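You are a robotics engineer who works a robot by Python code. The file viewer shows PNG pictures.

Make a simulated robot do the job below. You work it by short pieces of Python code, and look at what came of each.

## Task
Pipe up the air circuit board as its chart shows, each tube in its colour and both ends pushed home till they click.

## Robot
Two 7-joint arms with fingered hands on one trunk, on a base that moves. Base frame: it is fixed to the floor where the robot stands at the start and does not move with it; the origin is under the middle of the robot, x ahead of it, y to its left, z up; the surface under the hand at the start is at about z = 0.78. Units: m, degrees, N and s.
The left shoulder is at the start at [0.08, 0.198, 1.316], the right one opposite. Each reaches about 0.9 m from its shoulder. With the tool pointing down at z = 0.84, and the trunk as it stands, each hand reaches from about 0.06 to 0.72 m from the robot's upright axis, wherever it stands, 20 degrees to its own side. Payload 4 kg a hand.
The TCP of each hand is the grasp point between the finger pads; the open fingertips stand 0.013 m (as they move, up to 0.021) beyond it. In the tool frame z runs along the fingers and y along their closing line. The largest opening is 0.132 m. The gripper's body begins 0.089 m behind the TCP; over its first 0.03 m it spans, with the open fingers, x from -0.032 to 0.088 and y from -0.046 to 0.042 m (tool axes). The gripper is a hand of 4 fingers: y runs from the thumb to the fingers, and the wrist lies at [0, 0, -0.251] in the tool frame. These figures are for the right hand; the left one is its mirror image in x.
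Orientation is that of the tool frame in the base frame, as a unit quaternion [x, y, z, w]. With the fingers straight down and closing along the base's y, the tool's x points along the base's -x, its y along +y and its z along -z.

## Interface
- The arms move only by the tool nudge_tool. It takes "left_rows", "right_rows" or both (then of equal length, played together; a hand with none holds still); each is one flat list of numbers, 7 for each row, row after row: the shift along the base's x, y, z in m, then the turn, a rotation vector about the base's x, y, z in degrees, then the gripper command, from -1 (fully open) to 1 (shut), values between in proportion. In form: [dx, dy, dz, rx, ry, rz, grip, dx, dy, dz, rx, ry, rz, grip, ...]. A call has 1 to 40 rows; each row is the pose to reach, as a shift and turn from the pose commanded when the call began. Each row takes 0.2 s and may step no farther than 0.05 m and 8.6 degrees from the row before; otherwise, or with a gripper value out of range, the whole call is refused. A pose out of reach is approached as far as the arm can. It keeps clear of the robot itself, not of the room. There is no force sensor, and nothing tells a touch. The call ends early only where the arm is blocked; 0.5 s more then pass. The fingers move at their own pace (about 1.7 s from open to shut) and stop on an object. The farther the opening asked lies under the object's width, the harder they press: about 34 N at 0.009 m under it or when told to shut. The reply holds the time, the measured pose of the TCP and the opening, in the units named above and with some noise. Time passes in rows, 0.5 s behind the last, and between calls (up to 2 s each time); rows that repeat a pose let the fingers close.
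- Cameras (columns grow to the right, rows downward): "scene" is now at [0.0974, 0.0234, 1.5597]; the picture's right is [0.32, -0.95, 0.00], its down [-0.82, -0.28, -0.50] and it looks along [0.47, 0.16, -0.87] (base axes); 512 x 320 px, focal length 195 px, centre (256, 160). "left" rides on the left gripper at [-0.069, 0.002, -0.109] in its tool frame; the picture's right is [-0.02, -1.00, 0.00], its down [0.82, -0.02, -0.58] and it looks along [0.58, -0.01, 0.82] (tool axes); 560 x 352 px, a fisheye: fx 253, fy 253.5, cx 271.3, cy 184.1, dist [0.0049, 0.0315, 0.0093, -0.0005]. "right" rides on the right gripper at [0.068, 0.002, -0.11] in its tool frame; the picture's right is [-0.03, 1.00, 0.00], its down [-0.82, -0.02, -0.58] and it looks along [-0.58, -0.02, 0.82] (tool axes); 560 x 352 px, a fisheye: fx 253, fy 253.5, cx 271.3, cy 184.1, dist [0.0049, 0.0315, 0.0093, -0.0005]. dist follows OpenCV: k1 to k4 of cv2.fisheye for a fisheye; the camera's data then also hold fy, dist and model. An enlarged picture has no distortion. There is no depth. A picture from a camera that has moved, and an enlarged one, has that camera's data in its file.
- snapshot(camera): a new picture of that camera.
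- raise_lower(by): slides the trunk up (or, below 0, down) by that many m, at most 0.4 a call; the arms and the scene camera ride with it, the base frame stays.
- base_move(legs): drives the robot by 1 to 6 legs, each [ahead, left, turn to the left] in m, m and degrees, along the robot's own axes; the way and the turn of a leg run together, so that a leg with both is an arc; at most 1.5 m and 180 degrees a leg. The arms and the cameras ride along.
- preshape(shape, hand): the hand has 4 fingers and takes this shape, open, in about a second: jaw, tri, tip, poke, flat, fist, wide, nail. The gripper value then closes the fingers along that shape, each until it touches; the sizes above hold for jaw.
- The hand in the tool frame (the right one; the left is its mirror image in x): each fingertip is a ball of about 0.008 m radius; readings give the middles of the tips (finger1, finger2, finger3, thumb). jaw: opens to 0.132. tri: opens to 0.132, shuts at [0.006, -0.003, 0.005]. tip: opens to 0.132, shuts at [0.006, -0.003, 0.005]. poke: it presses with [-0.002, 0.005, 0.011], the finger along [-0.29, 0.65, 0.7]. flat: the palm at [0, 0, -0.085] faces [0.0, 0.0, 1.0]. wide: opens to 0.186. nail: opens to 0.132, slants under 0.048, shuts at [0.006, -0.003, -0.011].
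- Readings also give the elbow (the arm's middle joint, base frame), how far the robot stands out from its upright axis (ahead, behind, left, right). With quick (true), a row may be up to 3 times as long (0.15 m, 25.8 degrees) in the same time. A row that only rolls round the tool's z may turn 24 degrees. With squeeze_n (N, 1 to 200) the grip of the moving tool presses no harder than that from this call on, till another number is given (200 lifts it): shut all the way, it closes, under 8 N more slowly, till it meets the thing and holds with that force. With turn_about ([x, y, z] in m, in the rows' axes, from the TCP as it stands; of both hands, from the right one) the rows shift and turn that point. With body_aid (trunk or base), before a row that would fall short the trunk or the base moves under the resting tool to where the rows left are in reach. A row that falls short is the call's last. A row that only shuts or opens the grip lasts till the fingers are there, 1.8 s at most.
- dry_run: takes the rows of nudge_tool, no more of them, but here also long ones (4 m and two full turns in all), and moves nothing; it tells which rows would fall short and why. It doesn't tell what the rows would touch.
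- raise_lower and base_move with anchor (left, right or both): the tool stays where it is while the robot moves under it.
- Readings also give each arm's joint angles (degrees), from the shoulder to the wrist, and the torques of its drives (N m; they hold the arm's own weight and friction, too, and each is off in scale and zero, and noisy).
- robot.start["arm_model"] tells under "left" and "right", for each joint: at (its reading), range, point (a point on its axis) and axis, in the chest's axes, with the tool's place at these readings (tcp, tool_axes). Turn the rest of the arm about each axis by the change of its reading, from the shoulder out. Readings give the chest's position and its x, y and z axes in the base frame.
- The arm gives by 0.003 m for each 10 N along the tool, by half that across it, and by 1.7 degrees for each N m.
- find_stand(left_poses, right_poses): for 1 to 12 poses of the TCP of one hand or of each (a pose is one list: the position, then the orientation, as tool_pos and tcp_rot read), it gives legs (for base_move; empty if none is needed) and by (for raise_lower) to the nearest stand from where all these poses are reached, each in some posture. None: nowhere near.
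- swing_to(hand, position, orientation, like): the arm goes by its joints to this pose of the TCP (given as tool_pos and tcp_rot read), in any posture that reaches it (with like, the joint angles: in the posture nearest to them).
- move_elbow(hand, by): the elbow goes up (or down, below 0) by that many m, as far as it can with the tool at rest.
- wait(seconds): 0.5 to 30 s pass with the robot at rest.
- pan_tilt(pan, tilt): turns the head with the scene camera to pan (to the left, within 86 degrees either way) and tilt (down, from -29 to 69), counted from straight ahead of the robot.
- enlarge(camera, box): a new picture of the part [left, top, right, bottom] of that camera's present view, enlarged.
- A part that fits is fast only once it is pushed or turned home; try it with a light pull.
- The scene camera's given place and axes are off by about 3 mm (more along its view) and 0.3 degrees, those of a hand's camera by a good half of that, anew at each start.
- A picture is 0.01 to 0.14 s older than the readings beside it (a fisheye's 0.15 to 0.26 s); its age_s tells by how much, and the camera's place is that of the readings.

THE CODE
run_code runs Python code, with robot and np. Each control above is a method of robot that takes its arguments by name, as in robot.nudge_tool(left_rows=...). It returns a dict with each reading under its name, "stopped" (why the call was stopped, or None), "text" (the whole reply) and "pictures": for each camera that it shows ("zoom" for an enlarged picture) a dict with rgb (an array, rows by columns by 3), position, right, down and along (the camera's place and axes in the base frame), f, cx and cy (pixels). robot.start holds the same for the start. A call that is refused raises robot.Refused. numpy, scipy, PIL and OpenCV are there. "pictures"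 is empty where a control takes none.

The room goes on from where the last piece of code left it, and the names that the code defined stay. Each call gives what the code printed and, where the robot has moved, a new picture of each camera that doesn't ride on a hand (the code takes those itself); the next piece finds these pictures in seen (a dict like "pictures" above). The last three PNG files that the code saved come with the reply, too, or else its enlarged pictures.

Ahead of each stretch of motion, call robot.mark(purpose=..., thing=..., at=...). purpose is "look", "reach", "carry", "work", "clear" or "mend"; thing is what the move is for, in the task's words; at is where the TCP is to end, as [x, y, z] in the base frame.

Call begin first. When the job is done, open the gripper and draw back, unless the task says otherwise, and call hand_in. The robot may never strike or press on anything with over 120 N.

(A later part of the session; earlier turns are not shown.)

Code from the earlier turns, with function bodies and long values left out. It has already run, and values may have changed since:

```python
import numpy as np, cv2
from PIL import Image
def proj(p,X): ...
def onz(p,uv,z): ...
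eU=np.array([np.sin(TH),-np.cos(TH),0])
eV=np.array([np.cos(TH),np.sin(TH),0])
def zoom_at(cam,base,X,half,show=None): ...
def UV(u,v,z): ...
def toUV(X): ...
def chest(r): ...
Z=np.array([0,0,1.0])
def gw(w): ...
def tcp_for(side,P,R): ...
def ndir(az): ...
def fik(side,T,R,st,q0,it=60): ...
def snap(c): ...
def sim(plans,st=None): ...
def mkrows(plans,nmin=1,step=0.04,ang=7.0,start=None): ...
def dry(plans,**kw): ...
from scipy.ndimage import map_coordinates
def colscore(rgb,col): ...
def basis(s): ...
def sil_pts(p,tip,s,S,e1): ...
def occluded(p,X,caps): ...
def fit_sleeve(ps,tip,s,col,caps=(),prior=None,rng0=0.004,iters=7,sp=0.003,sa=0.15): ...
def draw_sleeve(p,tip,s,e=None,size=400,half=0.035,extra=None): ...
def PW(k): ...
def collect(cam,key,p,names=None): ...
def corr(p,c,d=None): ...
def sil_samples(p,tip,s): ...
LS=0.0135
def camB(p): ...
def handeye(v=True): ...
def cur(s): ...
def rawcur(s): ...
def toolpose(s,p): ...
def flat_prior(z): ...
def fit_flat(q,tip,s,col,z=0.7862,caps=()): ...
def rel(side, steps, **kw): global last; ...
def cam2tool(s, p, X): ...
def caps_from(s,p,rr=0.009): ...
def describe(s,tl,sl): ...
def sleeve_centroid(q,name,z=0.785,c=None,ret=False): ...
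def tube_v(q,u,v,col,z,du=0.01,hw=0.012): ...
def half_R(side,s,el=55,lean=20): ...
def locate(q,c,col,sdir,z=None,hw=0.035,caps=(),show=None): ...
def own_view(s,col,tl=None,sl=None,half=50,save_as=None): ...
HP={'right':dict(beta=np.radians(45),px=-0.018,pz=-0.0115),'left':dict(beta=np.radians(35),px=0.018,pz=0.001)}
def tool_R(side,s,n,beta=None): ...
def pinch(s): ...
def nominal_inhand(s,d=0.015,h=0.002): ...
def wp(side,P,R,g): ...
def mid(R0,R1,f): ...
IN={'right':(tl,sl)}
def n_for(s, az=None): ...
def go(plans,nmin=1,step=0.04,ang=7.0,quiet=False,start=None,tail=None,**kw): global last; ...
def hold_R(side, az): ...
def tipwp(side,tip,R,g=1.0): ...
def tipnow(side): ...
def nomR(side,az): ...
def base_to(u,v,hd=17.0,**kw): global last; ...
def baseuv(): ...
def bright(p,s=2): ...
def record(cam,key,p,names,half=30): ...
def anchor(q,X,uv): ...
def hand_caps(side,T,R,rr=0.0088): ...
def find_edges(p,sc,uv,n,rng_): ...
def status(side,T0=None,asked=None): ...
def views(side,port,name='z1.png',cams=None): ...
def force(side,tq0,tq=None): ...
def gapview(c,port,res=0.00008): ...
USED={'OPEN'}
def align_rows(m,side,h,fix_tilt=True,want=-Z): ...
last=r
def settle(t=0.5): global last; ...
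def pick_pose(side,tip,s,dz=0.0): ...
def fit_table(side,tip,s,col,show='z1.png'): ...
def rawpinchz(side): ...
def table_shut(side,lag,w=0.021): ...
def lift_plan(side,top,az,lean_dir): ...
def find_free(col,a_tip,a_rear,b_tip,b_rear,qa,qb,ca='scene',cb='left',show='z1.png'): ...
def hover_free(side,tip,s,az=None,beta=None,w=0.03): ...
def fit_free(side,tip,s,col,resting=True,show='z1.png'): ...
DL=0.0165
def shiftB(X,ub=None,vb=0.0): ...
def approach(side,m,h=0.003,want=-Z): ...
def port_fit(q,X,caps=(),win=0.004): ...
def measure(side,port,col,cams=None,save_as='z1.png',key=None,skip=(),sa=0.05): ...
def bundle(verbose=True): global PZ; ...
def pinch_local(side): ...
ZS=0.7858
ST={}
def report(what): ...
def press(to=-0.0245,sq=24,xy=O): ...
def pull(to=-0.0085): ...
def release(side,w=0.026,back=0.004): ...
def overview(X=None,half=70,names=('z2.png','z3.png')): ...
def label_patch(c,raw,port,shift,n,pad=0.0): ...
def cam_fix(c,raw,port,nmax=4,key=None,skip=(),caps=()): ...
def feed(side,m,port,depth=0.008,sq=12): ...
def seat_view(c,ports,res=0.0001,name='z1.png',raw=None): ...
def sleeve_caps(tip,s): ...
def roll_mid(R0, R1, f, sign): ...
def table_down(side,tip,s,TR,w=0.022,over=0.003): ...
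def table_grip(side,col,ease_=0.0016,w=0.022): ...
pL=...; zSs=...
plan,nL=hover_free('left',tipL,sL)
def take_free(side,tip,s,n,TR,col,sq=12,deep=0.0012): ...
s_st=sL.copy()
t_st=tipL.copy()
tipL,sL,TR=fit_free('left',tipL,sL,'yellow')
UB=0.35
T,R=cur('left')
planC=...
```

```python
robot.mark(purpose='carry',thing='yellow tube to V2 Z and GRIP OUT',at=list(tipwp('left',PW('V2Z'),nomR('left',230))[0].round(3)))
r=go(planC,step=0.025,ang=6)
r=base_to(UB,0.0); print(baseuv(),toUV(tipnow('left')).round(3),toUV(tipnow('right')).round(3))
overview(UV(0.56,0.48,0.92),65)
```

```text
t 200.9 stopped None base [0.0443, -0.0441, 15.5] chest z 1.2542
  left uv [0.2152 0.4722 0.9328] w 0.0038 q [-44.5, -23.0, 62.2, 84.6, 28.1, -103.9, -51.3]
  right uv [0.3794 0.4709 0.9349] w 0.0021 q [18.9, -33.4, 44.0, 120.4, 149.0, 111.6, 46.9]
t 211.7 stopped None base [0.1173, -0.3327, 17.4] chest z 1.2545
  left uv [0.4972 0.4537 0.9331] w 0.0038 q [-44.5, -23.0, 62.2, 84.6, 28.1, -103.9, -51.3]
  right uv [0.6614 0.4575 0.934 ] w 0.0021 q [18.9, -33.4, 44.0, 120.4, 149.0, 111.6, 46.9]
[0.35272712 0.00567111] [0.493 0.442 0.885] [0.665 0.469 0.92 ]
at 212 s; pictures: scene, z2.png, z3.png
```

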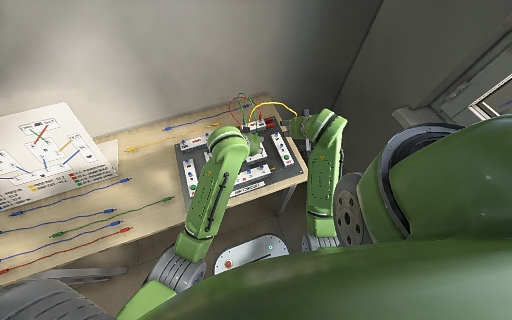

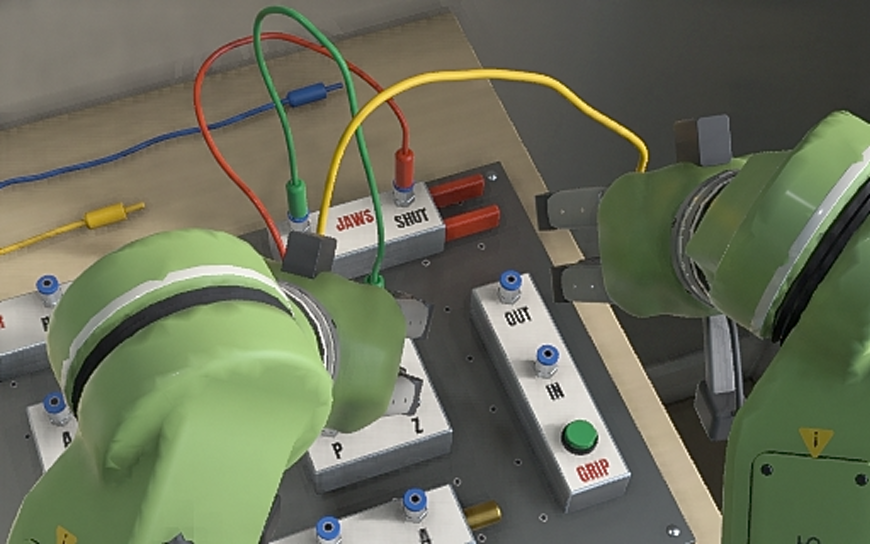

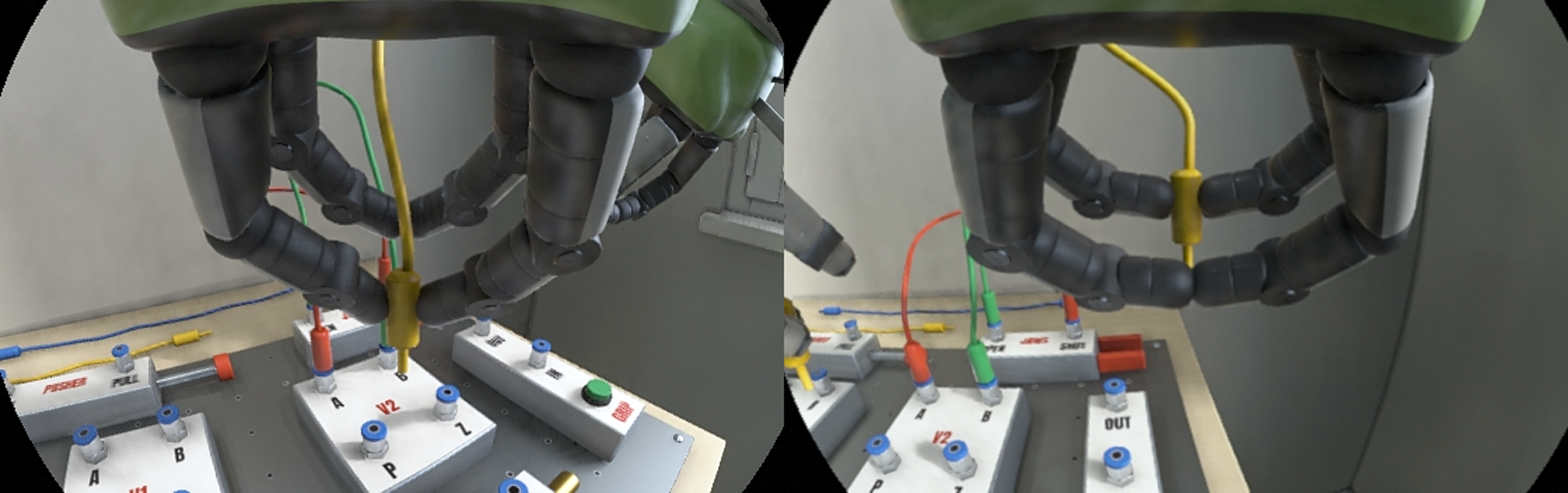

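```python
def hover_port(side,port,az,h=0.010,other=None,via=None):
    Rh=hold_R(side,az); X=PW(port); t=tipnow(side); d=(t-X)*np.array([1,1,0]); L=np.linalg.norm(d)
    w=(via or [])+([tipwp(side,X+Z*(h+0.02)+d/L*min(0.02,L/2),Rh)] if not via else [])+[tipwp(side,X+Z*h,Rh)]
    plan={side:w}
    if other: plan.update(other)
    assert dry(plan,step=0.02,ang=6); go(plan,step=0.02,ang=6,quiet=True); settle()
hover_port('left','V2Z',230)
m=measure('left','V2Z','yellow',key='l',sa=0.1)
```

```text
5 rows: every row is in reach
right marks ['V2Z', 'GIN', 'GOUT'] shift [-0.6 -0.6 -0.5] res [0.01, 0.21, 0.18] 
left marks ['V2Z', 'V2P', 'GIN'] shift [-0.8 -0.  -0.1] res [0.0, 0.12, 0.24] 
  left d=17.2 below=-1.9 y=0.4 pitch=1.0 yaw=0.9 [39, 16] 0.37 [-0.76 -0.16]
  tip-port mm (u,v,z) [-4.04  1.17 12.3 ] tilt deg (u,v) [1.2 4.1]
at 214 s; pictures: scene, z1.png
```

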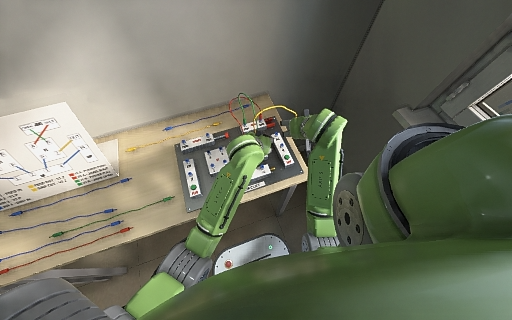

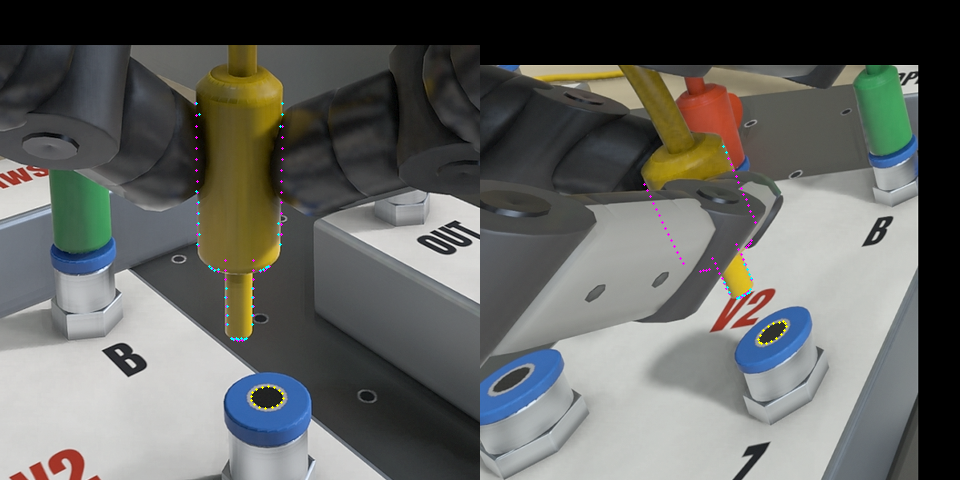

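```python
def plug(side,port,col,m,to=-0.0255,sq=24,tol=0.0022,**kw):
    approach(side,m); m=measure(side,port,col,**kw); off=np.linalg.norm((m['tip']-m['X'])[:2])
    if off>tol or not 0.0008<m['tip'][2]-m['X'][2]<0.007: print('not on line'); return m,False
    h,F=feed(side,m,port)
    if h>-0.0028: print('not in the bore?'); views(side,port,'z2.png'); return m,False
    press(to,sq); views(side,port,'z2.png'); return m,True
m,ok=plug('left','V2Z','yellow',m)
```

```text
right marks ['V2Z', 'GIN', 'GOUT'] shift [-0.5 -0.5 -0.4] res [0.01, 0.18, 0.15] 
left marks ['V2Z', 'V2P', 'GIN'] shift [-0.3  0.6 -0.4] res [0.01, 0.13, 0.56] 
  left d=17.5 below=-1.4 y=0.5 pitch=1.2 yaw=0.6 [39, 13] 0.32 [-0.83 -0.66]
  tip-port mm (u,v,z) [ 0.62 -1.49  2.14] tilt deg (u,v) [-0.5 -0.2]
fed tip -5.6 mm (commanded -8.0) drift [-0.5  2.4] force [-1.7 -1.2 -2.8] tips [0.0109, 0.0052, -0.0054, -0.0109] None
pressed tip -17.1 mm (commanded -25.5) drift [0.6 3. ] force [ -2.   -1.3 -11. ] tips [0.0108, 0.0052, -0.0054, -0.0099] None
at 218 s; pictures: scene, z1.png, z2.png
```

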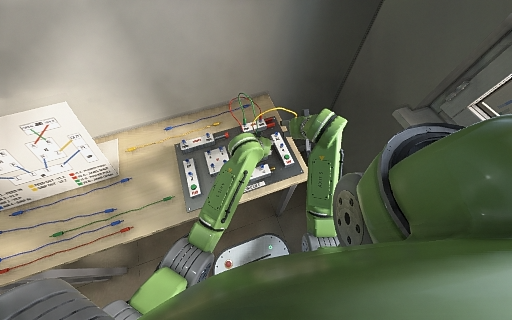

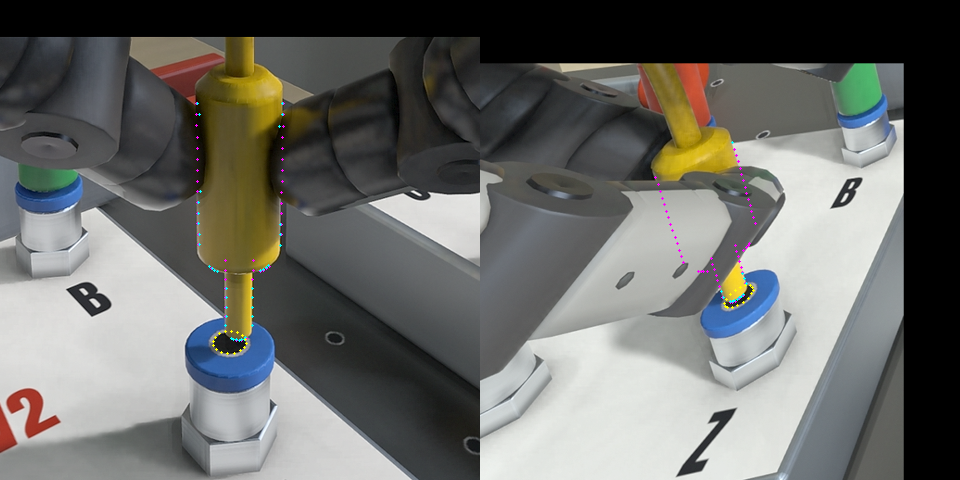

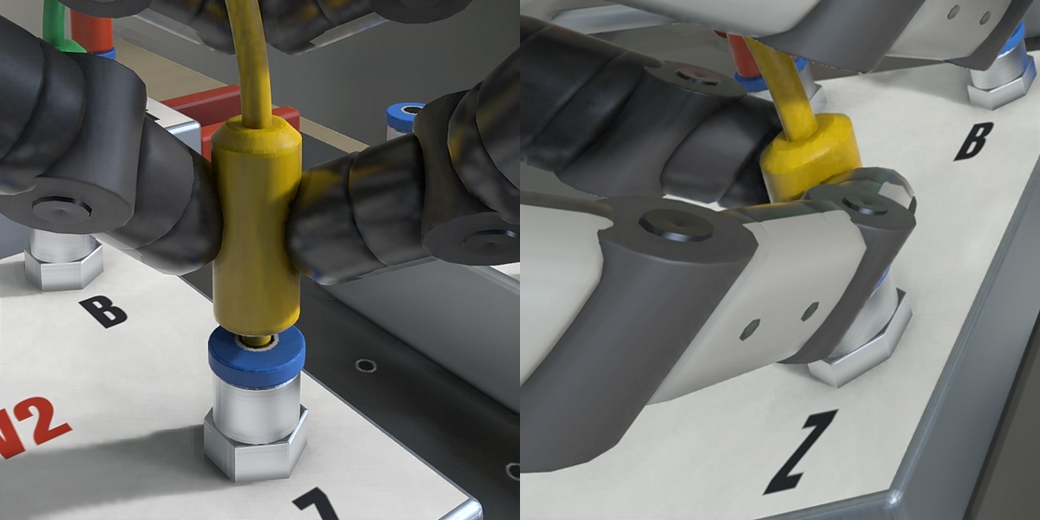

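```python
settle(); report('settled'); views('left','V2Z','z1.png')
```

```text
settled tip -17.2 mm (commanded -25.5) drift [0.5 2.9] force [ -2.6  -1.9 -11. ] tips [0.0108, 0.0052, -0.0054, -0.0099] None
at 218 s; pictures: scene, z1.png
```

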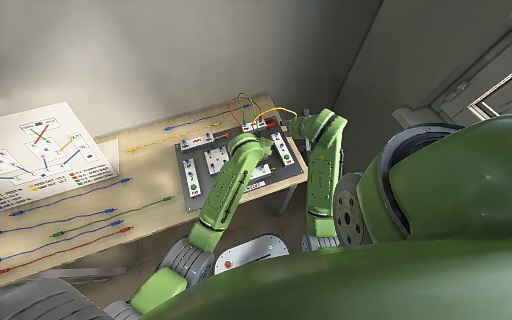

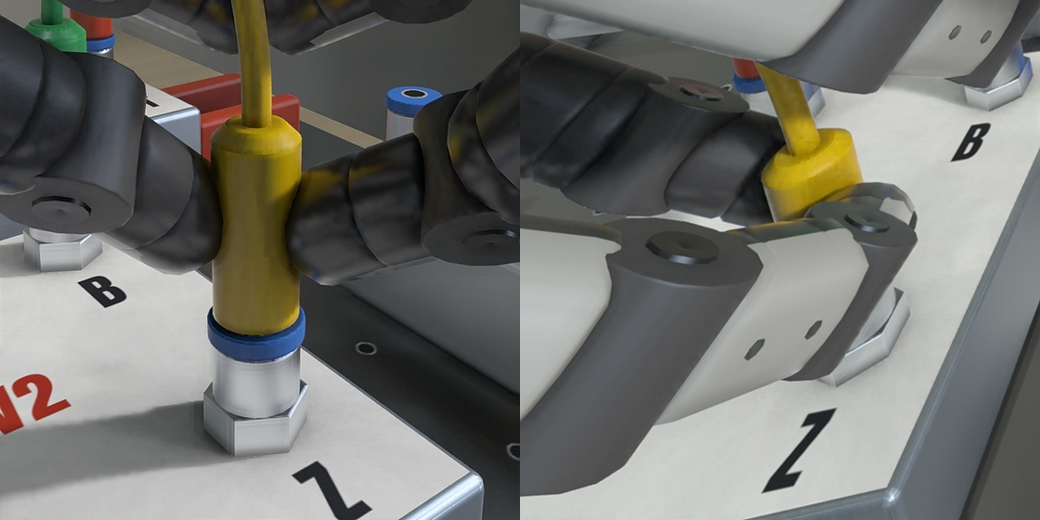

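```python
def check_pull(side,port,extra=0.0042):
    # back to the sleeve's own height, then a little above it
    h=ST['h0']+(cur(side)[0]-ST['T0'])[2]; h,F=pull(h+extra); ok=ST['cmd']-h>0.0008
    Image.fromarray(np.hstack(seat_view(side,[port],name=None)+seat_view('right' if side=='left' else 'left',[port],name=None))).save('z3.png'); return ok
ok=check_pull('left','V2Z')
if ok:
    USED.add('V2Z'); Pv=UV(0.436,0.463,0.905)
    robot.mark(purpose='clear',thing='yellow tube end in V2 Z',at=list(tcp_for('left',Pv,nomR('left',195)).round(3)))
    release('left',0.026,0.002); T,R=cur('left'); RR=hold_R('right',-100)
    planE={'left':[(T+ndir(230)*0.05+Z*0.02,R,gw(0.03)),wp('left',Pv,nomR('left',195),gw(0.04))],
           'right':[tipwp('right',UV(0.66,0.485,0.90),mid(cur('right')[1],RR,0.5)),tipwp('right',PW('GOUT')+Z*0.04+eU*0.005,RR),tipwp('right',PW('GOUT')+Z*0.024,RR)]}
    if dry(planE,step=0.02,ang=6):
        robot.mark(purpose='carry',thing='yellow tube end to GRIP OUT',at=list(tipwp('right',PW('GOUT'),RR)[0].round(3)))
        r=go(planE,step=0.02,ang=6,quiet=True); settle()
        m=measure('right','GOUT','yellow',key='m',sa=0.08); overview(UV(0.56,0.5,0.92),60,('z2.png',))
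```

```text
pulled tip -16.2 mm (commanded -13.0) drift [-0.1  2.5] force [-3.4 -0.4  2.6] tips [0.0109, 0.0052, -0.0054, -0.0105] None
11 rows: every row is in reach
right marks ['GOUT', 'GIN'] shift [-1.1 -0.3  0.1] res [0.01, 0.19] 
left marks ['GOUT', 'V2P', 'AIR4', 'AIR3'] shift [ 0.3  0.8 -0.2] res [0.0, 0.28, 0.16, 0.83] 
  right d=18.6 below=1.2 y=-0.0 pitch=-8.3 yaw=-0.4 [28, 20] 0.42 [-0.38 -1.29]
  tip-port mm (u,v,z) [-1.96 -0.31 25.44] tilt deg (u,v) [-0.4  5.4]
at 224 s; pictures: scene, z3.png, z1.png, z2.png
```

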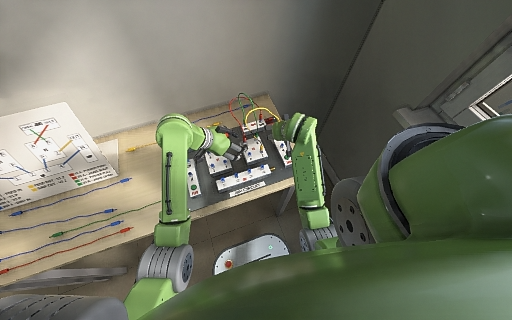

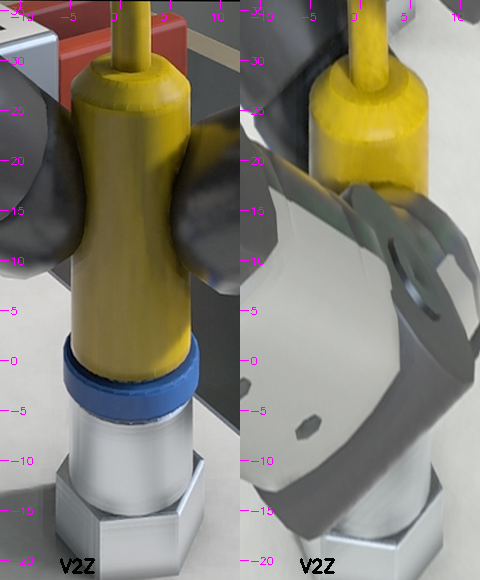

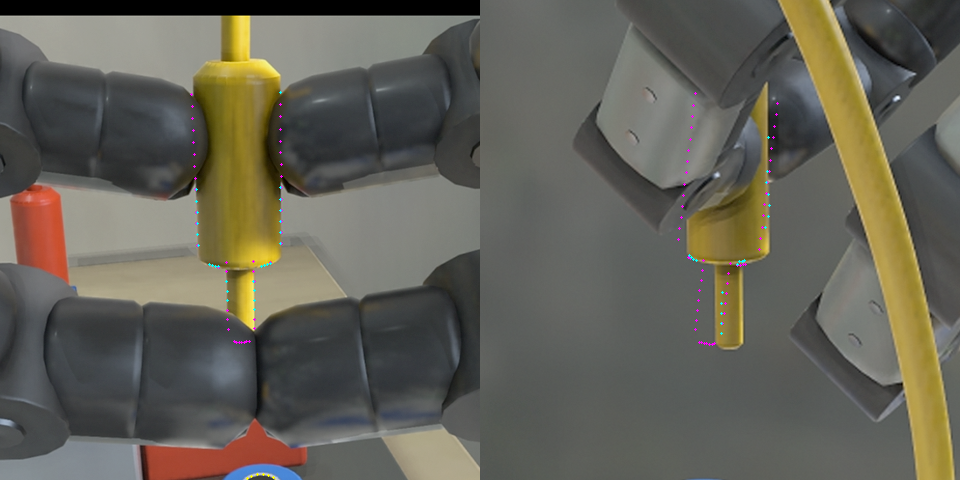

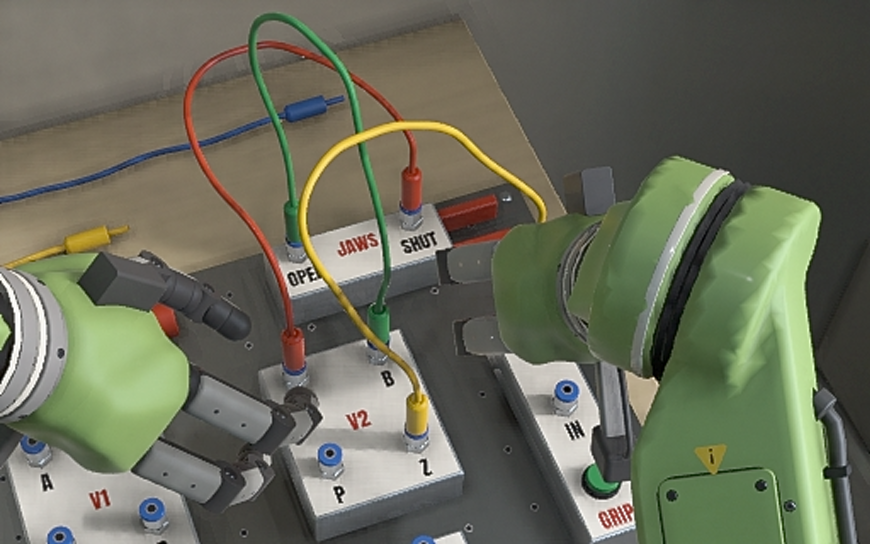

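```python
def coarse(qs,tip,s,n,col,caps):
    scs=[cv2.GaussianBlur(np.clip(colscore(q['rgb'],col),-0.05,0.35),(0,0),1.0) for q in qs]; best=(-9,tip,s); y=np.cross(n,s)
    pre=[]
    for q in qs:
        S,e1,_=sil_samples(q,tip,s); X,uv,nn=sil_pts(q,tip,s,S,e1); ok=~occluded(q,X,caps); pre.append((np.array(S)[ok],e1))
    for a in np.radians(np.arange(-9,9.1,3)):
        s2=np.cos(a)*s+np.sin(a)*n
        for dn in np.arange(-0.005,0.0051,0.0007):
            for dy in (-0.0012,0,0.0012):
                t2=tip-0.028*s+dn*n+dy*y+0.028*s2; sc=0
                for q,im,(S,e1) in zip(qs,scs,pre):
                    if len(S)==0: continue
                    X,uv,nn=sil_pts(q,t2,s2,S,e1); f=lambda P: map_coordinates(im,[P[:,1],P[:,0]],order=1,mode='nearest')
                    sc+=((f(uv-4*nn)-f(uv+4*nn))*(S[:,3]<2)).sum()
                sc-=0.02*(dn/0.003)**2+0.02*(a/0.1)**2
                if sc>best[0]: best=(sc,t2,s2)
    return best[1],best[2]
def measure(side,port,col,cams=None,save_as='z1.png',key=None,skip=(),sa=0.05,search=None):
    search=(key is not None) if search is None else search
    cams=cams or [side,'right' if side=='left' else 'left']; X=PW(port); qs=[]; raw={c:snap(c) for c in set(cams)|{side}}
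    T,R=toolpose(side,raw[side]); tl,sl=IN[side]; o='right' if side=='left' else 'left'
    caps=hand_caps(side,T,R,0.008)+sleeve_caps(T+R.apply(tl),R.apply(sl))
    if o in raw: To,Ro=toolpose(o,raw[o]); caps+=hand_caps(o,To,Ro,0.008)
    fix={c:cam_fix(c,raw[c],port,key=key,skip=skip,caps=caps) for c in raw}
    T=T+fix[side]; tip=T+R.apply(tl); s=R.apply(sl)
    for c in cams:
        C=tip-0.014*s; uv=proj(raw[c],C)
        if not(10<uv[0]<raw[c]['rgb'].shape[1]-10 and 6<uv[1]<raw[c]['rgb'].shape[0]-6): print(c,'out of view'); continue
        dist=np.linalg.norm(C-raw[c]['position']); q=corr(zoom_at(c,raw[c],C,42 if c=='scene' else float(np.clip(253*0.034/dist,28,70))),c); q['position']=q['position']+fix[c]; qs.append(q)
    caps=hand_caps(side,T,R)
    if o in raw: caps+=hand_caps(o,To+fix[o],Ro)
    if search:
        n=R.apply(nominal_inhand(side)[2]); n=n-(n@s)*s; tip,s=coarse(qs,tip,s,n/np.linalg.norm(n),col,caps)
    tip,s,info=fit_sleeve(qs,tip,s,col,caps=caps,rng0=0.002,sp=0.003,sa=sa)
    IN[side]=(R.inv().apply(tip-T),R.inv().apply(s))
    print(' ',side,describe(side,*IN[side]),info['n'],round(info['med'],2),info['bias'])
    print('  tip-port mm (u,v,z)',(toUV(tip-X)*1000).round(2),'tilt deg (u,v)',np.degrees(toUV(s)[:2]).round(1))
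    th=np.linspace(0,2*np.pi,16,endpoint=False); ring=X+0.0025*(np.outer(np.cos(th),eU)+np.outer(np.sin(th),eV))
    if save_as: Image.fromarray(np.clip((np.hstack([draw_sleeve(q,tip,s,ob[3],480,0.036,ring)[::-1,::-1] for q,ob in zip(qs,info['obs'])])/255.)**0.75*255,0,255).astype(np.uint8)).save(save_as)
    return dict(tip=tip,s=s,T=T,R=R,X=X,qs=qs)
IN['right']=nominal_inhand('right',0.0186,0.0023)[:2]
m=measure('right','GOUT','yellow',sa=0.08,search=True)
```

```text
right marks ['GOUT', 'GIN'] shift [-1.1 -0.3  0.1] res [0.01, 0.19] 
left marks ['GOUT', 'V2P', 'AIR4', 'AIR3'] shift [ 0.3  0.8 -0.2] res [0.0, 0.28, 0.16, 0.83] 
  right d=18.3 below=2.1 y=-0.1 pitch=-0.1 yaw=-0.2 [27, 38] 0.31 [-0.56  0.41]
  tip-port mm (u,v,z) [-2.71 -3.94 25.44] tilt deg (u,v) [-2.  -2.6]
at 224 s; pictures: z1.png
```

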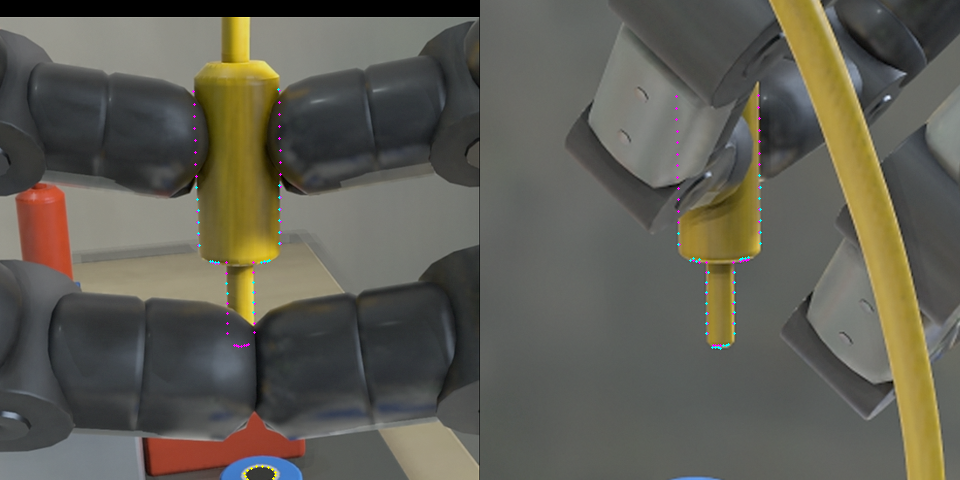

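```python
robot.mark(purpose='carry',thing='yellow tube end to GRIP OUT',at=list((cur('right')[0]+m['X']-m['tip']+Z*0.003).round(3)))
m,ok=plug('right','GOUT','yellow',m,to=-0.0265,sq=26); print(ok)
if ok:
    settle(); report('settled'); views('right','GOUT','z2.png')
```

```text
right marks ['GIN'] shift [0.4 0.1 0.3] res [0.05] label: match 0.87, sideways 0.0 mm, along 0.0
left marks ['GOUT', 'V2P', 'AIR4', 'AIR3'] shift [ 0.3  0.9 -0.2] res [0.0, 0.3, 0.17, 0.86] 
  right d=18.5 below=2.8 y=-0.1 pitch=0.6 yaw=-0.0 [27, 32] 0.19 [-0.61  0.56]
  tip-port mm (u,v,z) [-0.33 -0.01  2.54] tilt deg (u,v) [-0.4 -0.5]
fed tip -2.9 mm (commanded -8.0) drift [1.1 0.5] force [ 0.2  1.2 -4.4] tips [0.0043, 0.011, -0.0121, -0.0075] None
pressed tip -14.2 mm (commanded -26.5) drift [1.2 1.5] force [ -1.4  -2.9 -15.3] tips [0.0043, 0.0113, -0.0119, -0.0057] None
True
settled tip -14.3 mm (commanded -26.5) drift [1.2 1.5] force [ -1.1  -1.3 -15.8] tips [0.0043, 0.0113, -0.0119, -0.0057] None
at 228 s; pictures: scene, z1.png, z2.png
```

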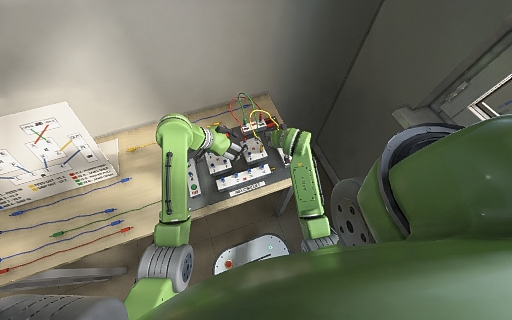

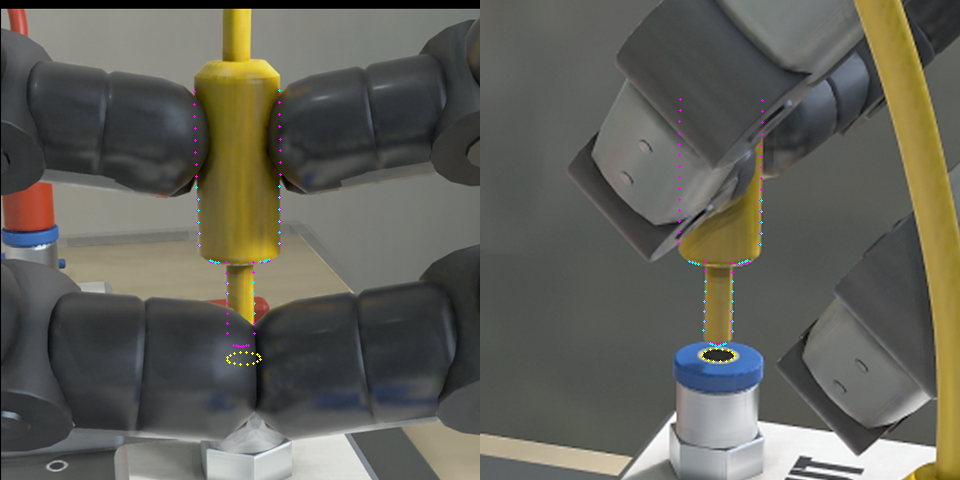

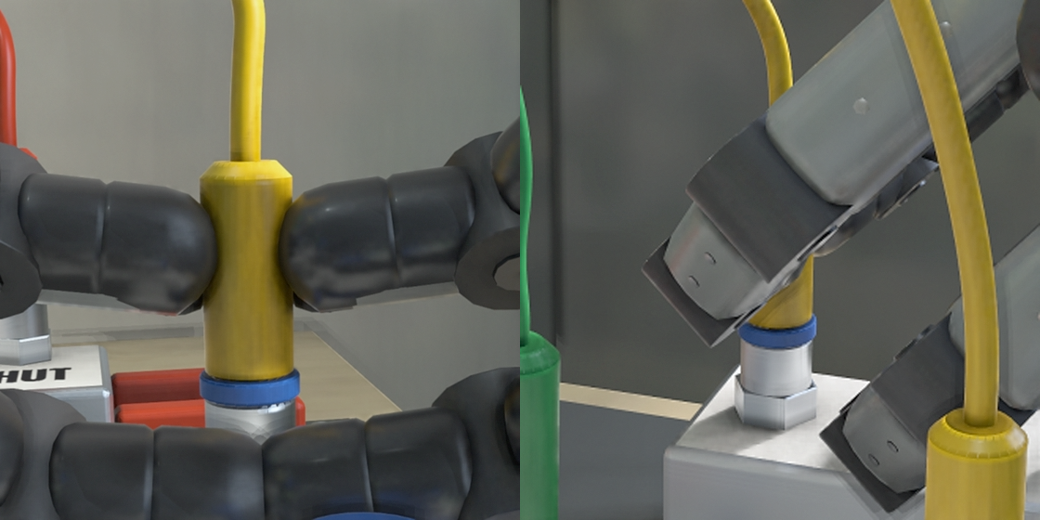

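```python
robot.mark(purpose='work',thing='light pull on the yellow end in GRIP OUT',at=list((cur('right')[0]+Z*0.001).round(3)))
print(check_pull('right','GOUT'))
```

```text
pulled tip -10.9 mm (commanded -10.1) drift [1.5 0.3] force [0.8 1.6 8. ] tips [0.0043, 0.0113, -0.0103, -0.0057] None
False
at 230 s; pictures: scene, z3.png
```

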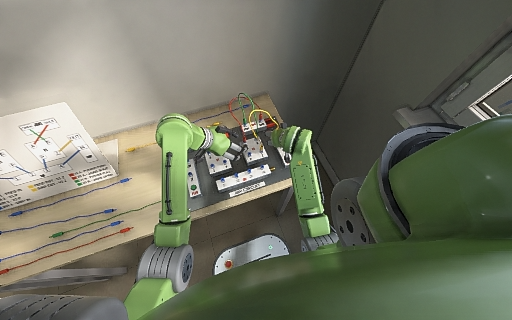

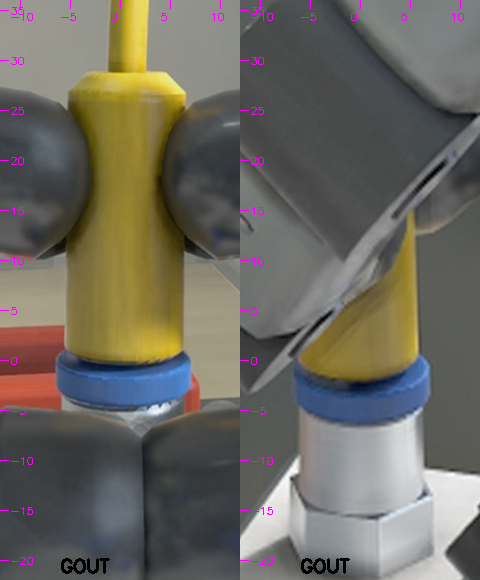

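```python
settle(); report('held')
Image.fromarray(np.hstack(seat_view('right',['GOUT'],name=None)+seat_view('left',['GOUT','V2Z'],name=None))).save('z3.png')
```

```text
held tip -11.8 mm (commanded -10.1) drift [0.9 1.9] force [ 0.9  3.4 10.1] tips [0.0043, 0.0113, -0.0103, -0.0057] None
at 230 s; pictures: scene, z3.png
```

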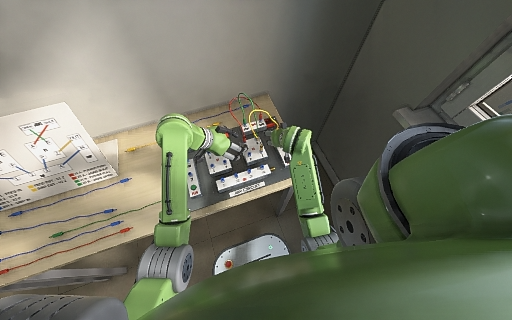

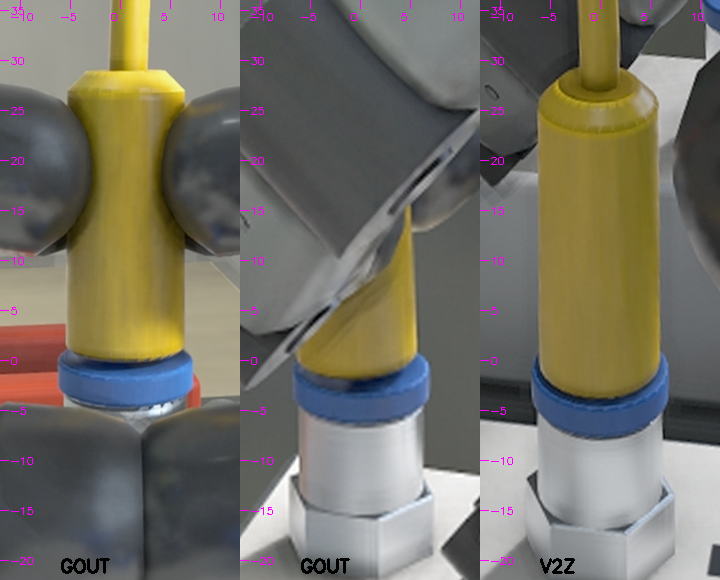

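```python
USED.add('GOUT')
robot.mark(purpose='clear',thing='yellow tube end in GRIP OUT',at=list((cur('right')[0]-Z*0.004).round(3)))
rel('right',[(-Z*0.005,1.0),(-Z*0.008,1.0),(-Z*0.005,1.0),(-Z*0.005,gw(0.022))])
print(toUV(pinch('right')).round(3),toUV(pinch('left')).round(3),last['right_fingertips'])
Image.fromarray(np.hstack(seat_view('right',['GOUT'],name=None)+seat_view('left',['GOUT','V2Z'],name=None))).save('z3.png')
overview(UV(0.5,0.52,0.9),70,['z1.png'])
```

```text
[0.626 0.513 0.85 ] [0.435 0.464 0.905] [[0.0181, 0.0188, -0.0117], [-0.0178, 0.0199, -0.0117], [-0.0177, -0.0186, -0.0114], [0.018, -0.0191, -0.0111]]
at 232 s; pictures: scene, z3.png, z1.png
```

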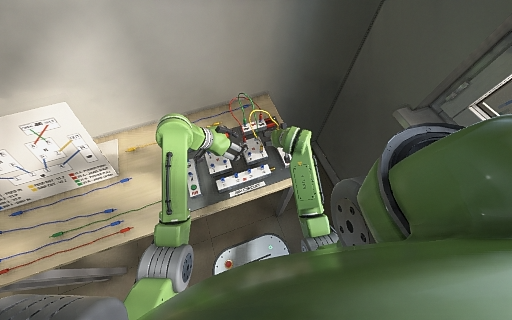

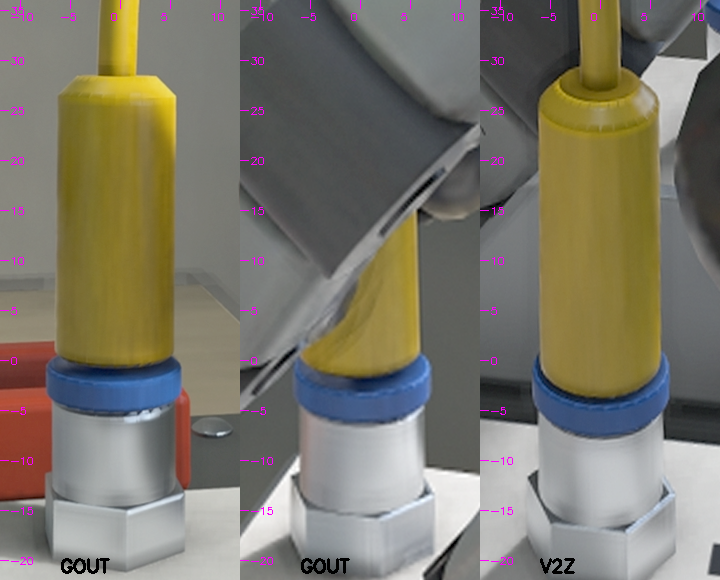

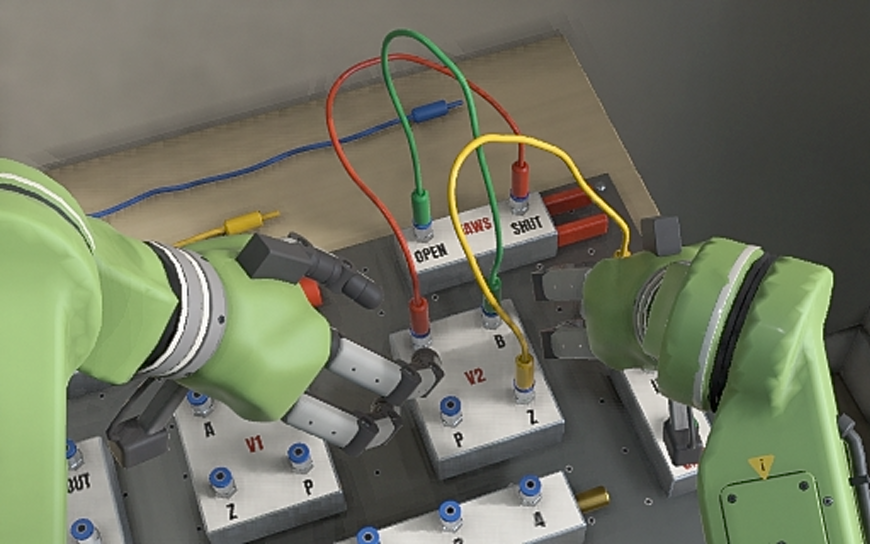

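```python
print(HP)
ub,vb=baseuv()[:2]; print(ub,vb)
```

```text
{'right': {'beta': np.float64(0.6981317007977318), 'px': -0.018, 'pz': -0.0115, 'py': 0.0004}, 'left': {'beta': np.float64(0.6632251157578453), 'px': 0.018, 'pz': 0.005, 'py': 0.0017}}
0.35241088872121745 0.005671464601113935
at 232 s; pictures: none, as the robot has not moved
```

```python
def chain(side,q,start,ws,st):
    _,tr=mkrows({side:ws},start={side:start}); P,Q=tr[side]; ms=[]; q=np.array(q,float)
    for i in range(len(P)):
        q,e,m=fik(side,P[i],Q[i],st,q,14); ms.append(round(m) if e<0.002 else -1)
    return q,ms,(ws[-1][0],ws[-1][1])
def stB(u,v,dz=0):
    cp,cR=chest(last); b=baseuv(); d=UV(u,v,0)-UV(b[0],b[1],0); return (cp+d+Z*dz,cR),d
Rr=cur('right')[1]
wR=[wp('right',UV(0.617,0.465,0.875),Rr,gw(0.024)),wp('right',UV(0.585,0.41,0.895),Rr,gw(0.024))]
wL=[wp('left',UV(0.33,0.45,0.915),nomR('left',198),gw(0.036)),wp('left',UV(0.17,0.47,0.90),nomR('left',205),gw(0.034))]
qR,ms,eR=chain('right',last['right_joint angles'],cur('right'),wR,chest(last)); print(ms,qR.round())
qL,ms,eL=chain('left',last['left_joint angles'],cur('left'),wL,chest(last)); print(ms,qL.round())
tipP=UV(0.142+0.0275,0.418,ZS); sP=eU
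for u,v in [(0.03,0),(0.03,-0.04),(0.03,-0.08),(0.08,0),(0.08,-0.04)]:
    st,d=stB(u,v); T1,R1=pick_pose('right',tipP,sP,0.022); T2,R2=pick_pose('right',tipP,sP,0)
    R0=eR[1]
    ws=[wp('right',UV(0.19,0.42,0.875),mid(R0,R1,0.7),gw(0.024)),(T1,R1,gw(0.022)),(T2,R2,gw(0.022))]
    q,ms,e=chain('right',qR,(eR[0]+d,eR[1]),ws,st); print(u,v,ms,q.round())
    top=UV(u+0.19,0.418,1.035); P0=T2+R2.apply(pinch_local('right')); Pm=P0+(top-P0)*np.array([0.4,0.4,0.3])
    q,ms,e=chain('right',q,e,[wp('right',Pm,half_R('right',eU,el=45,lean=12),1.0),wp('right',top,nomR('right',-80),1.0)],st); print('   lift',ms,q.round())
```

```text
[10, 11, 13, 15, 15] [  0. -44.  29. 132. 147.  92.  70.]
[36, 38, 35, 31, 27, 24, 22, 21, 21] [  21.  -25.   63.   83.   98. -143. -101.]
0.03 0 [15, 18, 21, 24, 28, 29, 28, 23, 20, 17, 13, 10, 7, 5, 4, 3, 4, 5, 6, 9, 10] [-39.  -8.  61.  33.  73. 154. -35.]
   lift [12, 14, 17, 20, 22, 23, 24, 24, 23, 22, 22, 22, 22, 22, 22, 23, 23, 22, 19, 18, 17] [  5. -38.  55. 130. 138. 138.  29.]
0.03 -0.04 [16, 19, 22, 26, 30, 32, 28, 24, 21, 19, 16, 14, 11, 10, 10, 10, 11, 12, 13, 15, 16] [-36.   2.  52.  31.  77. 148. -32.]
   lift [17, 19, 22, 23, 24, 25, 26, 25, 24, 23, 23, 23, 23, 23, 23, 23, 24, 25, 25, 26, 25] [  4. -30.  55. 122. 138. 137.  29.]
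0.03 -0.08 [16, 19, 24, 28, 33, 33, 29, 25, 22, 21, 19, 18, 16, 16, 16, 17, 18, 18, 19, 21, 21] [-33.  14.  39.  31.  80. 143. -30.]
   lift [21, 23, 24, 25, 27, 27, 28, 27, 26, 25, 24, 24, 24, 24, 24, 25, 25, 26, 26, 26, 26] [  3. -21.  52. 115. 138. 137.  30.]
0.08 0 [15, 18, 21, 25, 28, 30, 26, 22, 18, 14, 10, 6, 4, 3, 3, 3, 2, 2, 3, 5, 6] [-44.   2.  56.  26.  73. 158. -33.]
   lift [8, 11, 14, 17, 20, 22, 24, 24, 23, 22, 22, 22, 22, 22, 23, 23, 24, 22, 19, 18, 17] [  5. -38.  55. 130. 139. 138.  29.]
0.08 -0.04 [16, 19, 23, 27, 30, 32, 27, 23, 20, 17, 13, 10, 8, 6, 6, 7, 8, 8, 9, 11, 12] [-41.  13.  44.  27.  76. 152. -30.]
   lift [13, 15, 18, 21, 23, 25, 26, 25, 24, 24, 23, 23, 23, 23, 23, 24, 24, 25, 26, 26, 25] [  4. -30.  55. 122. 138. 137.  29.]
at 232 s; pictures: none, as the robot has not moved
```

```python
plan={'right':wR,'left':wL}
robot.mark(purpose='clear',thing='yellow tube',at=list(wR[-1][0].round(3)))
assert dry(plan,step=0.03,ang=6); go(plan,step=0.03,ang=6,quiet=True)
robot.mark(purpose='reach',thing='green tube',at=list(pick_pose('right',tipP,sP,0.022)[0].round(3)))
base_to(0.03,-0.04); print(baseuv())
S=snap('scene'); q=corr(zoom_at('scene',S,UV(0.14,0.42,ZS),42),'scene')
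tipP,sP=locate(q,(0.142,0.418),'green',eU,show='z1.png')
overview(UV(0.05,0.46,0.8),80,['z2.png'])
```

```text
11 rows: every row is in reach
t 238.6 stopped None base [-0.0251, -0.0352, 17.0] chest z 1.2512
  left uv [-0.149   0.4309  0.9145] w 0.0333 q [21.6, -31.5, 72.0, 77.0, 93.6, -139.1, -105.6]
  right uv [0.2577 0.3567 0.8761] w 0.0236 q [1.5, -46.1, 30.9, 132.1, 147.9, 92.1, 69.5]
[ 0.02541665 -0.03497205]
sleeve tip [0.1678 0.4172 0.7858] az -1.1 [57] 0.0 area 357
at 239 s; pictures: scene, z1.png, z2.png
```

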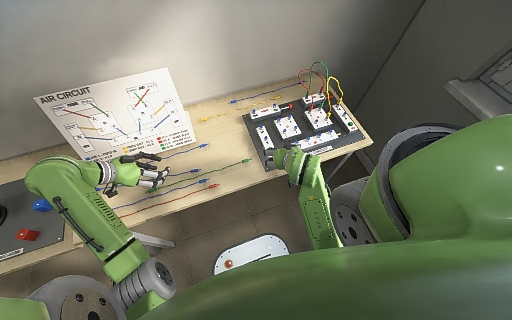

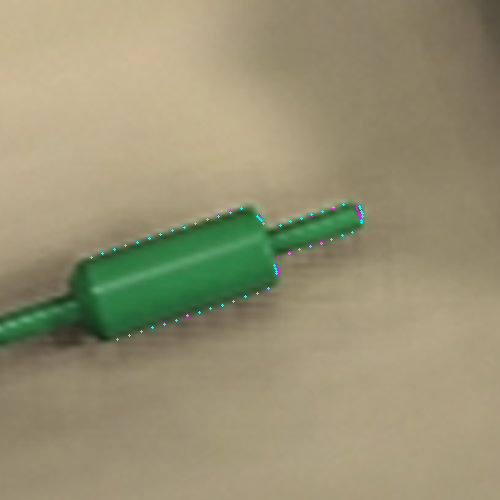

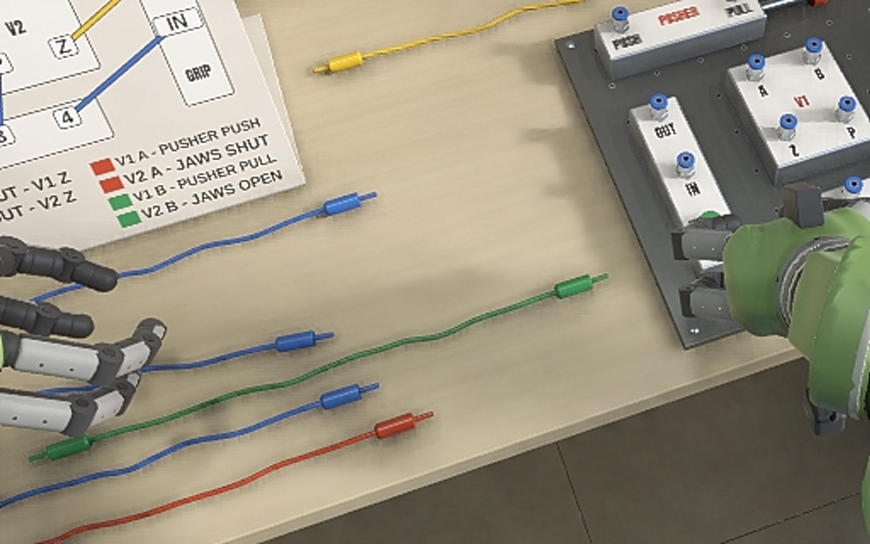

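```python
T1,R1=pick_pose('right',tipP,sP,0.022); R0=cur('right')[1]
plan={'right':[wp('right',UV(0.175,0.405,0.875),mid(R0,R1,0.7),gw(0.024)),(T1,R1,gw(0.022))]}
sim(plan); assert dry(plan); go(plan); settle()
tipP,sP,TR,info=fit_table('right',tipP,sP,'green')
```

```text
right 20 [16, 18, 22, 26, 30, 31, 26, 22, 19, 16, 13, 9, 7, 6, 6, 7, 9, 11, 11, 12] [-35.  -0.  58.  30.  73. 152. -38.]
20 rows: every row is in reach
t 243.0 stopped None base [-0.0251, -0.0352, 17.0] chest z 1.2509
  right uv [0.1548 0.4206 0.8179] w 0.0228 q [-35.5, -2.0, 67.1, 19.2, 78.3, 146.7, -30.6]
sleeve tip [0.1693 0.4171 0.7858] az -1.4 [55] 0.03 [-1.75] cam-reading [ 0.1 -1.7  0.1]
at 243 s; pictures: scene, z1.png
```

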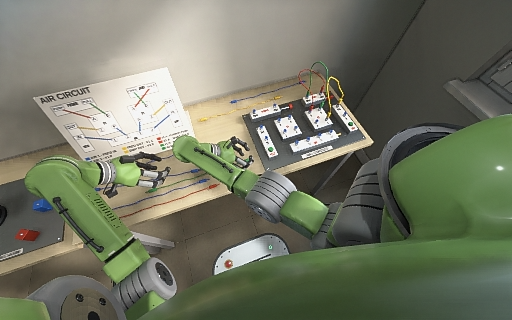

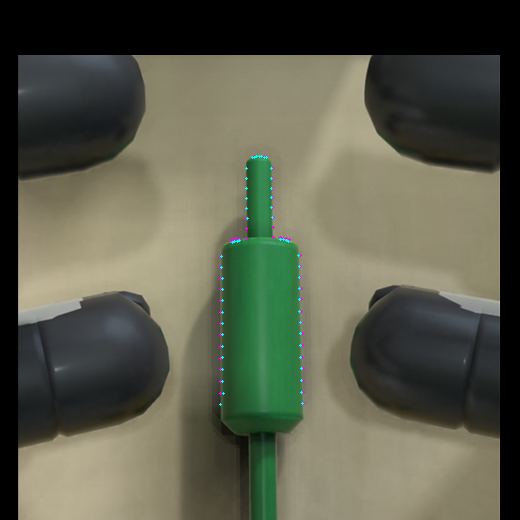

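```python
dz,F=table_down('right',tipP,sP,TR)
if dz<0.0007: table_grip('right','green')
```

```text
down: pinch raw z 0.7887 err [-1.3 -0.3  2.8] force [-2.4  2.1 -8.9] tips [0.0203, 0.0194, -0.0191, -0.0189] None
shut: pinch raw z 0.7883 tips [0.0049, 0.014, -0.0108, -0.0079]
tips [0.0049, 0.0127, -0.0108, -0.0079]
right d=20.9 below=4.5 y=1.2 pitch=0.8 yaw=0.1 [26] 0.18 [-0.09]
at 248 s; pictures: scene, z1.png
```

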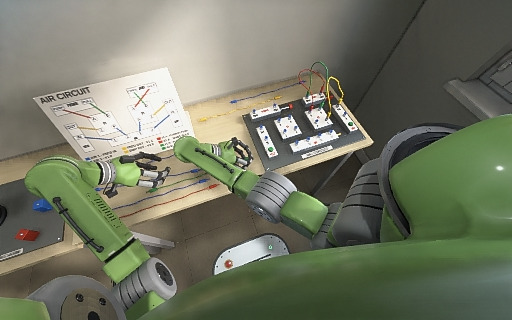

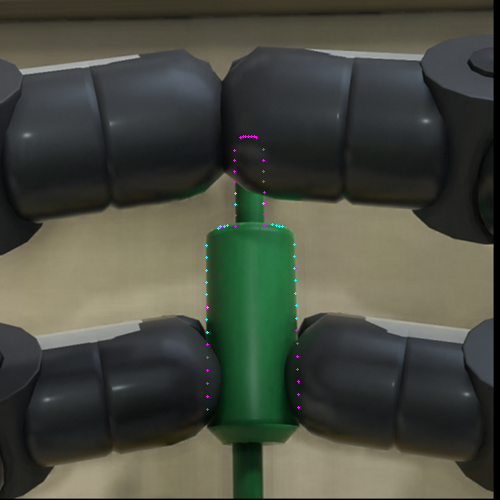

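```python
ub=baseuv()[0]; top=UV(ub+0.19,0.425,1.035)
plan=lift_plan('right',top,-80,eU); robot.mark(purpose='carry',thing='green tube',at=list(plan['right'][-1][0].round(3)))
sim(plan); assert dry(plan,step=0.025,ang=6.5); go(plan,step=0.025,ang=6.5); settle()
print(last['right_fingertips'])
pL=snap('left'); S=snap('scene'); zSs=zoom_at('scene',S,UV(ub+0.01,0.425,0.80),60)
Image.fromarray(zSs['rgb']).save('z1.png'); Image.fromarray(pL['rgb']).save('z2.png'); print(zSs['rgb'].shape,pL['rgb'].shape)
```

```text
right 21 [15, 16, 18, 20, 21, 22, 23, 23, 22, 21, 21, 21, 21, 21, 22, 22, 23, 24, 25, 26, 26] [  4. -29.  56. 120. 138. 138.  29.]
23 rows: every row is in reach
t 252.7 stopped None base [-0.0251, -0.0352, 17.0] chest z 1.2524
  right uv [0.217  0.4207 1.015 ] w 0.0031 q [4.4, -39.0, 67.1, 113.5, 144.1, 128.5, 34.2]
[[0.0189, 0.0049, -0.012], [-0.0179, 0.0127, -0.0113], [-0.0177, -0.0108, -0.0105], [0.0191, -0.0079, -0.0118]]
(320, 512, 3) (352, 560, 3)
at 253 s; pictures: scene, z1.png, z2.png
```

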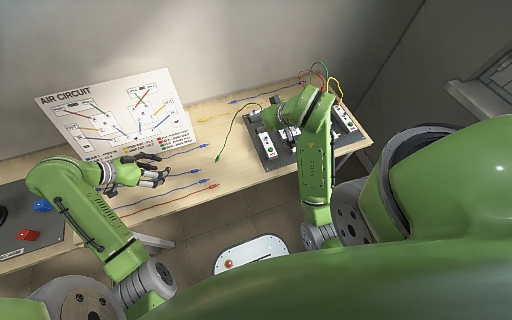

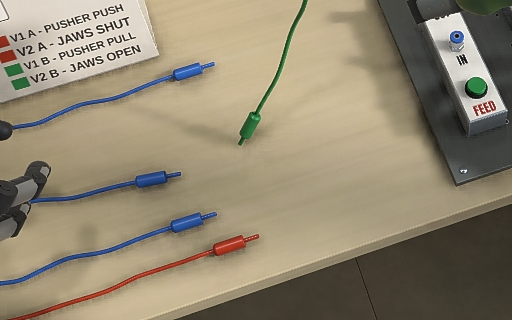

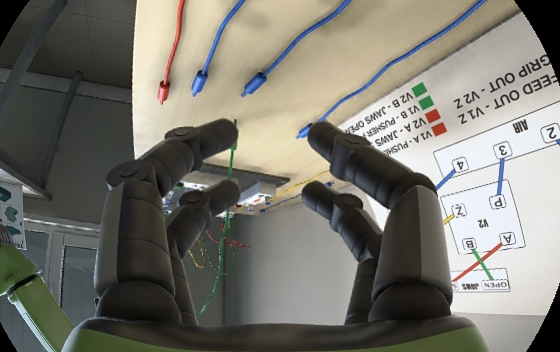

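```python
Xg=onz(corr(zSs,'scene'),(240,145),0.781); print(toUV(Xg))
zL=zoom_at('left',pL,Xg+Z*0.02,40); pR=snap('right'); print(proj(pR,Xg))
zS2=zoom_at('scene',S,Xg+Z*0.02,30)
Image.fromarray(np.vstack([zL['rgb'][:,:512],zS2['rgb']])).save('z1.png'); Image.fromarray(pR['rgb']).save('z2.png')
```

```text
[0.02300353 0.45674419 0.781     ]
[410.72926174  15.13914879]
at 253 s; pictures: z1.png, z2.png
```

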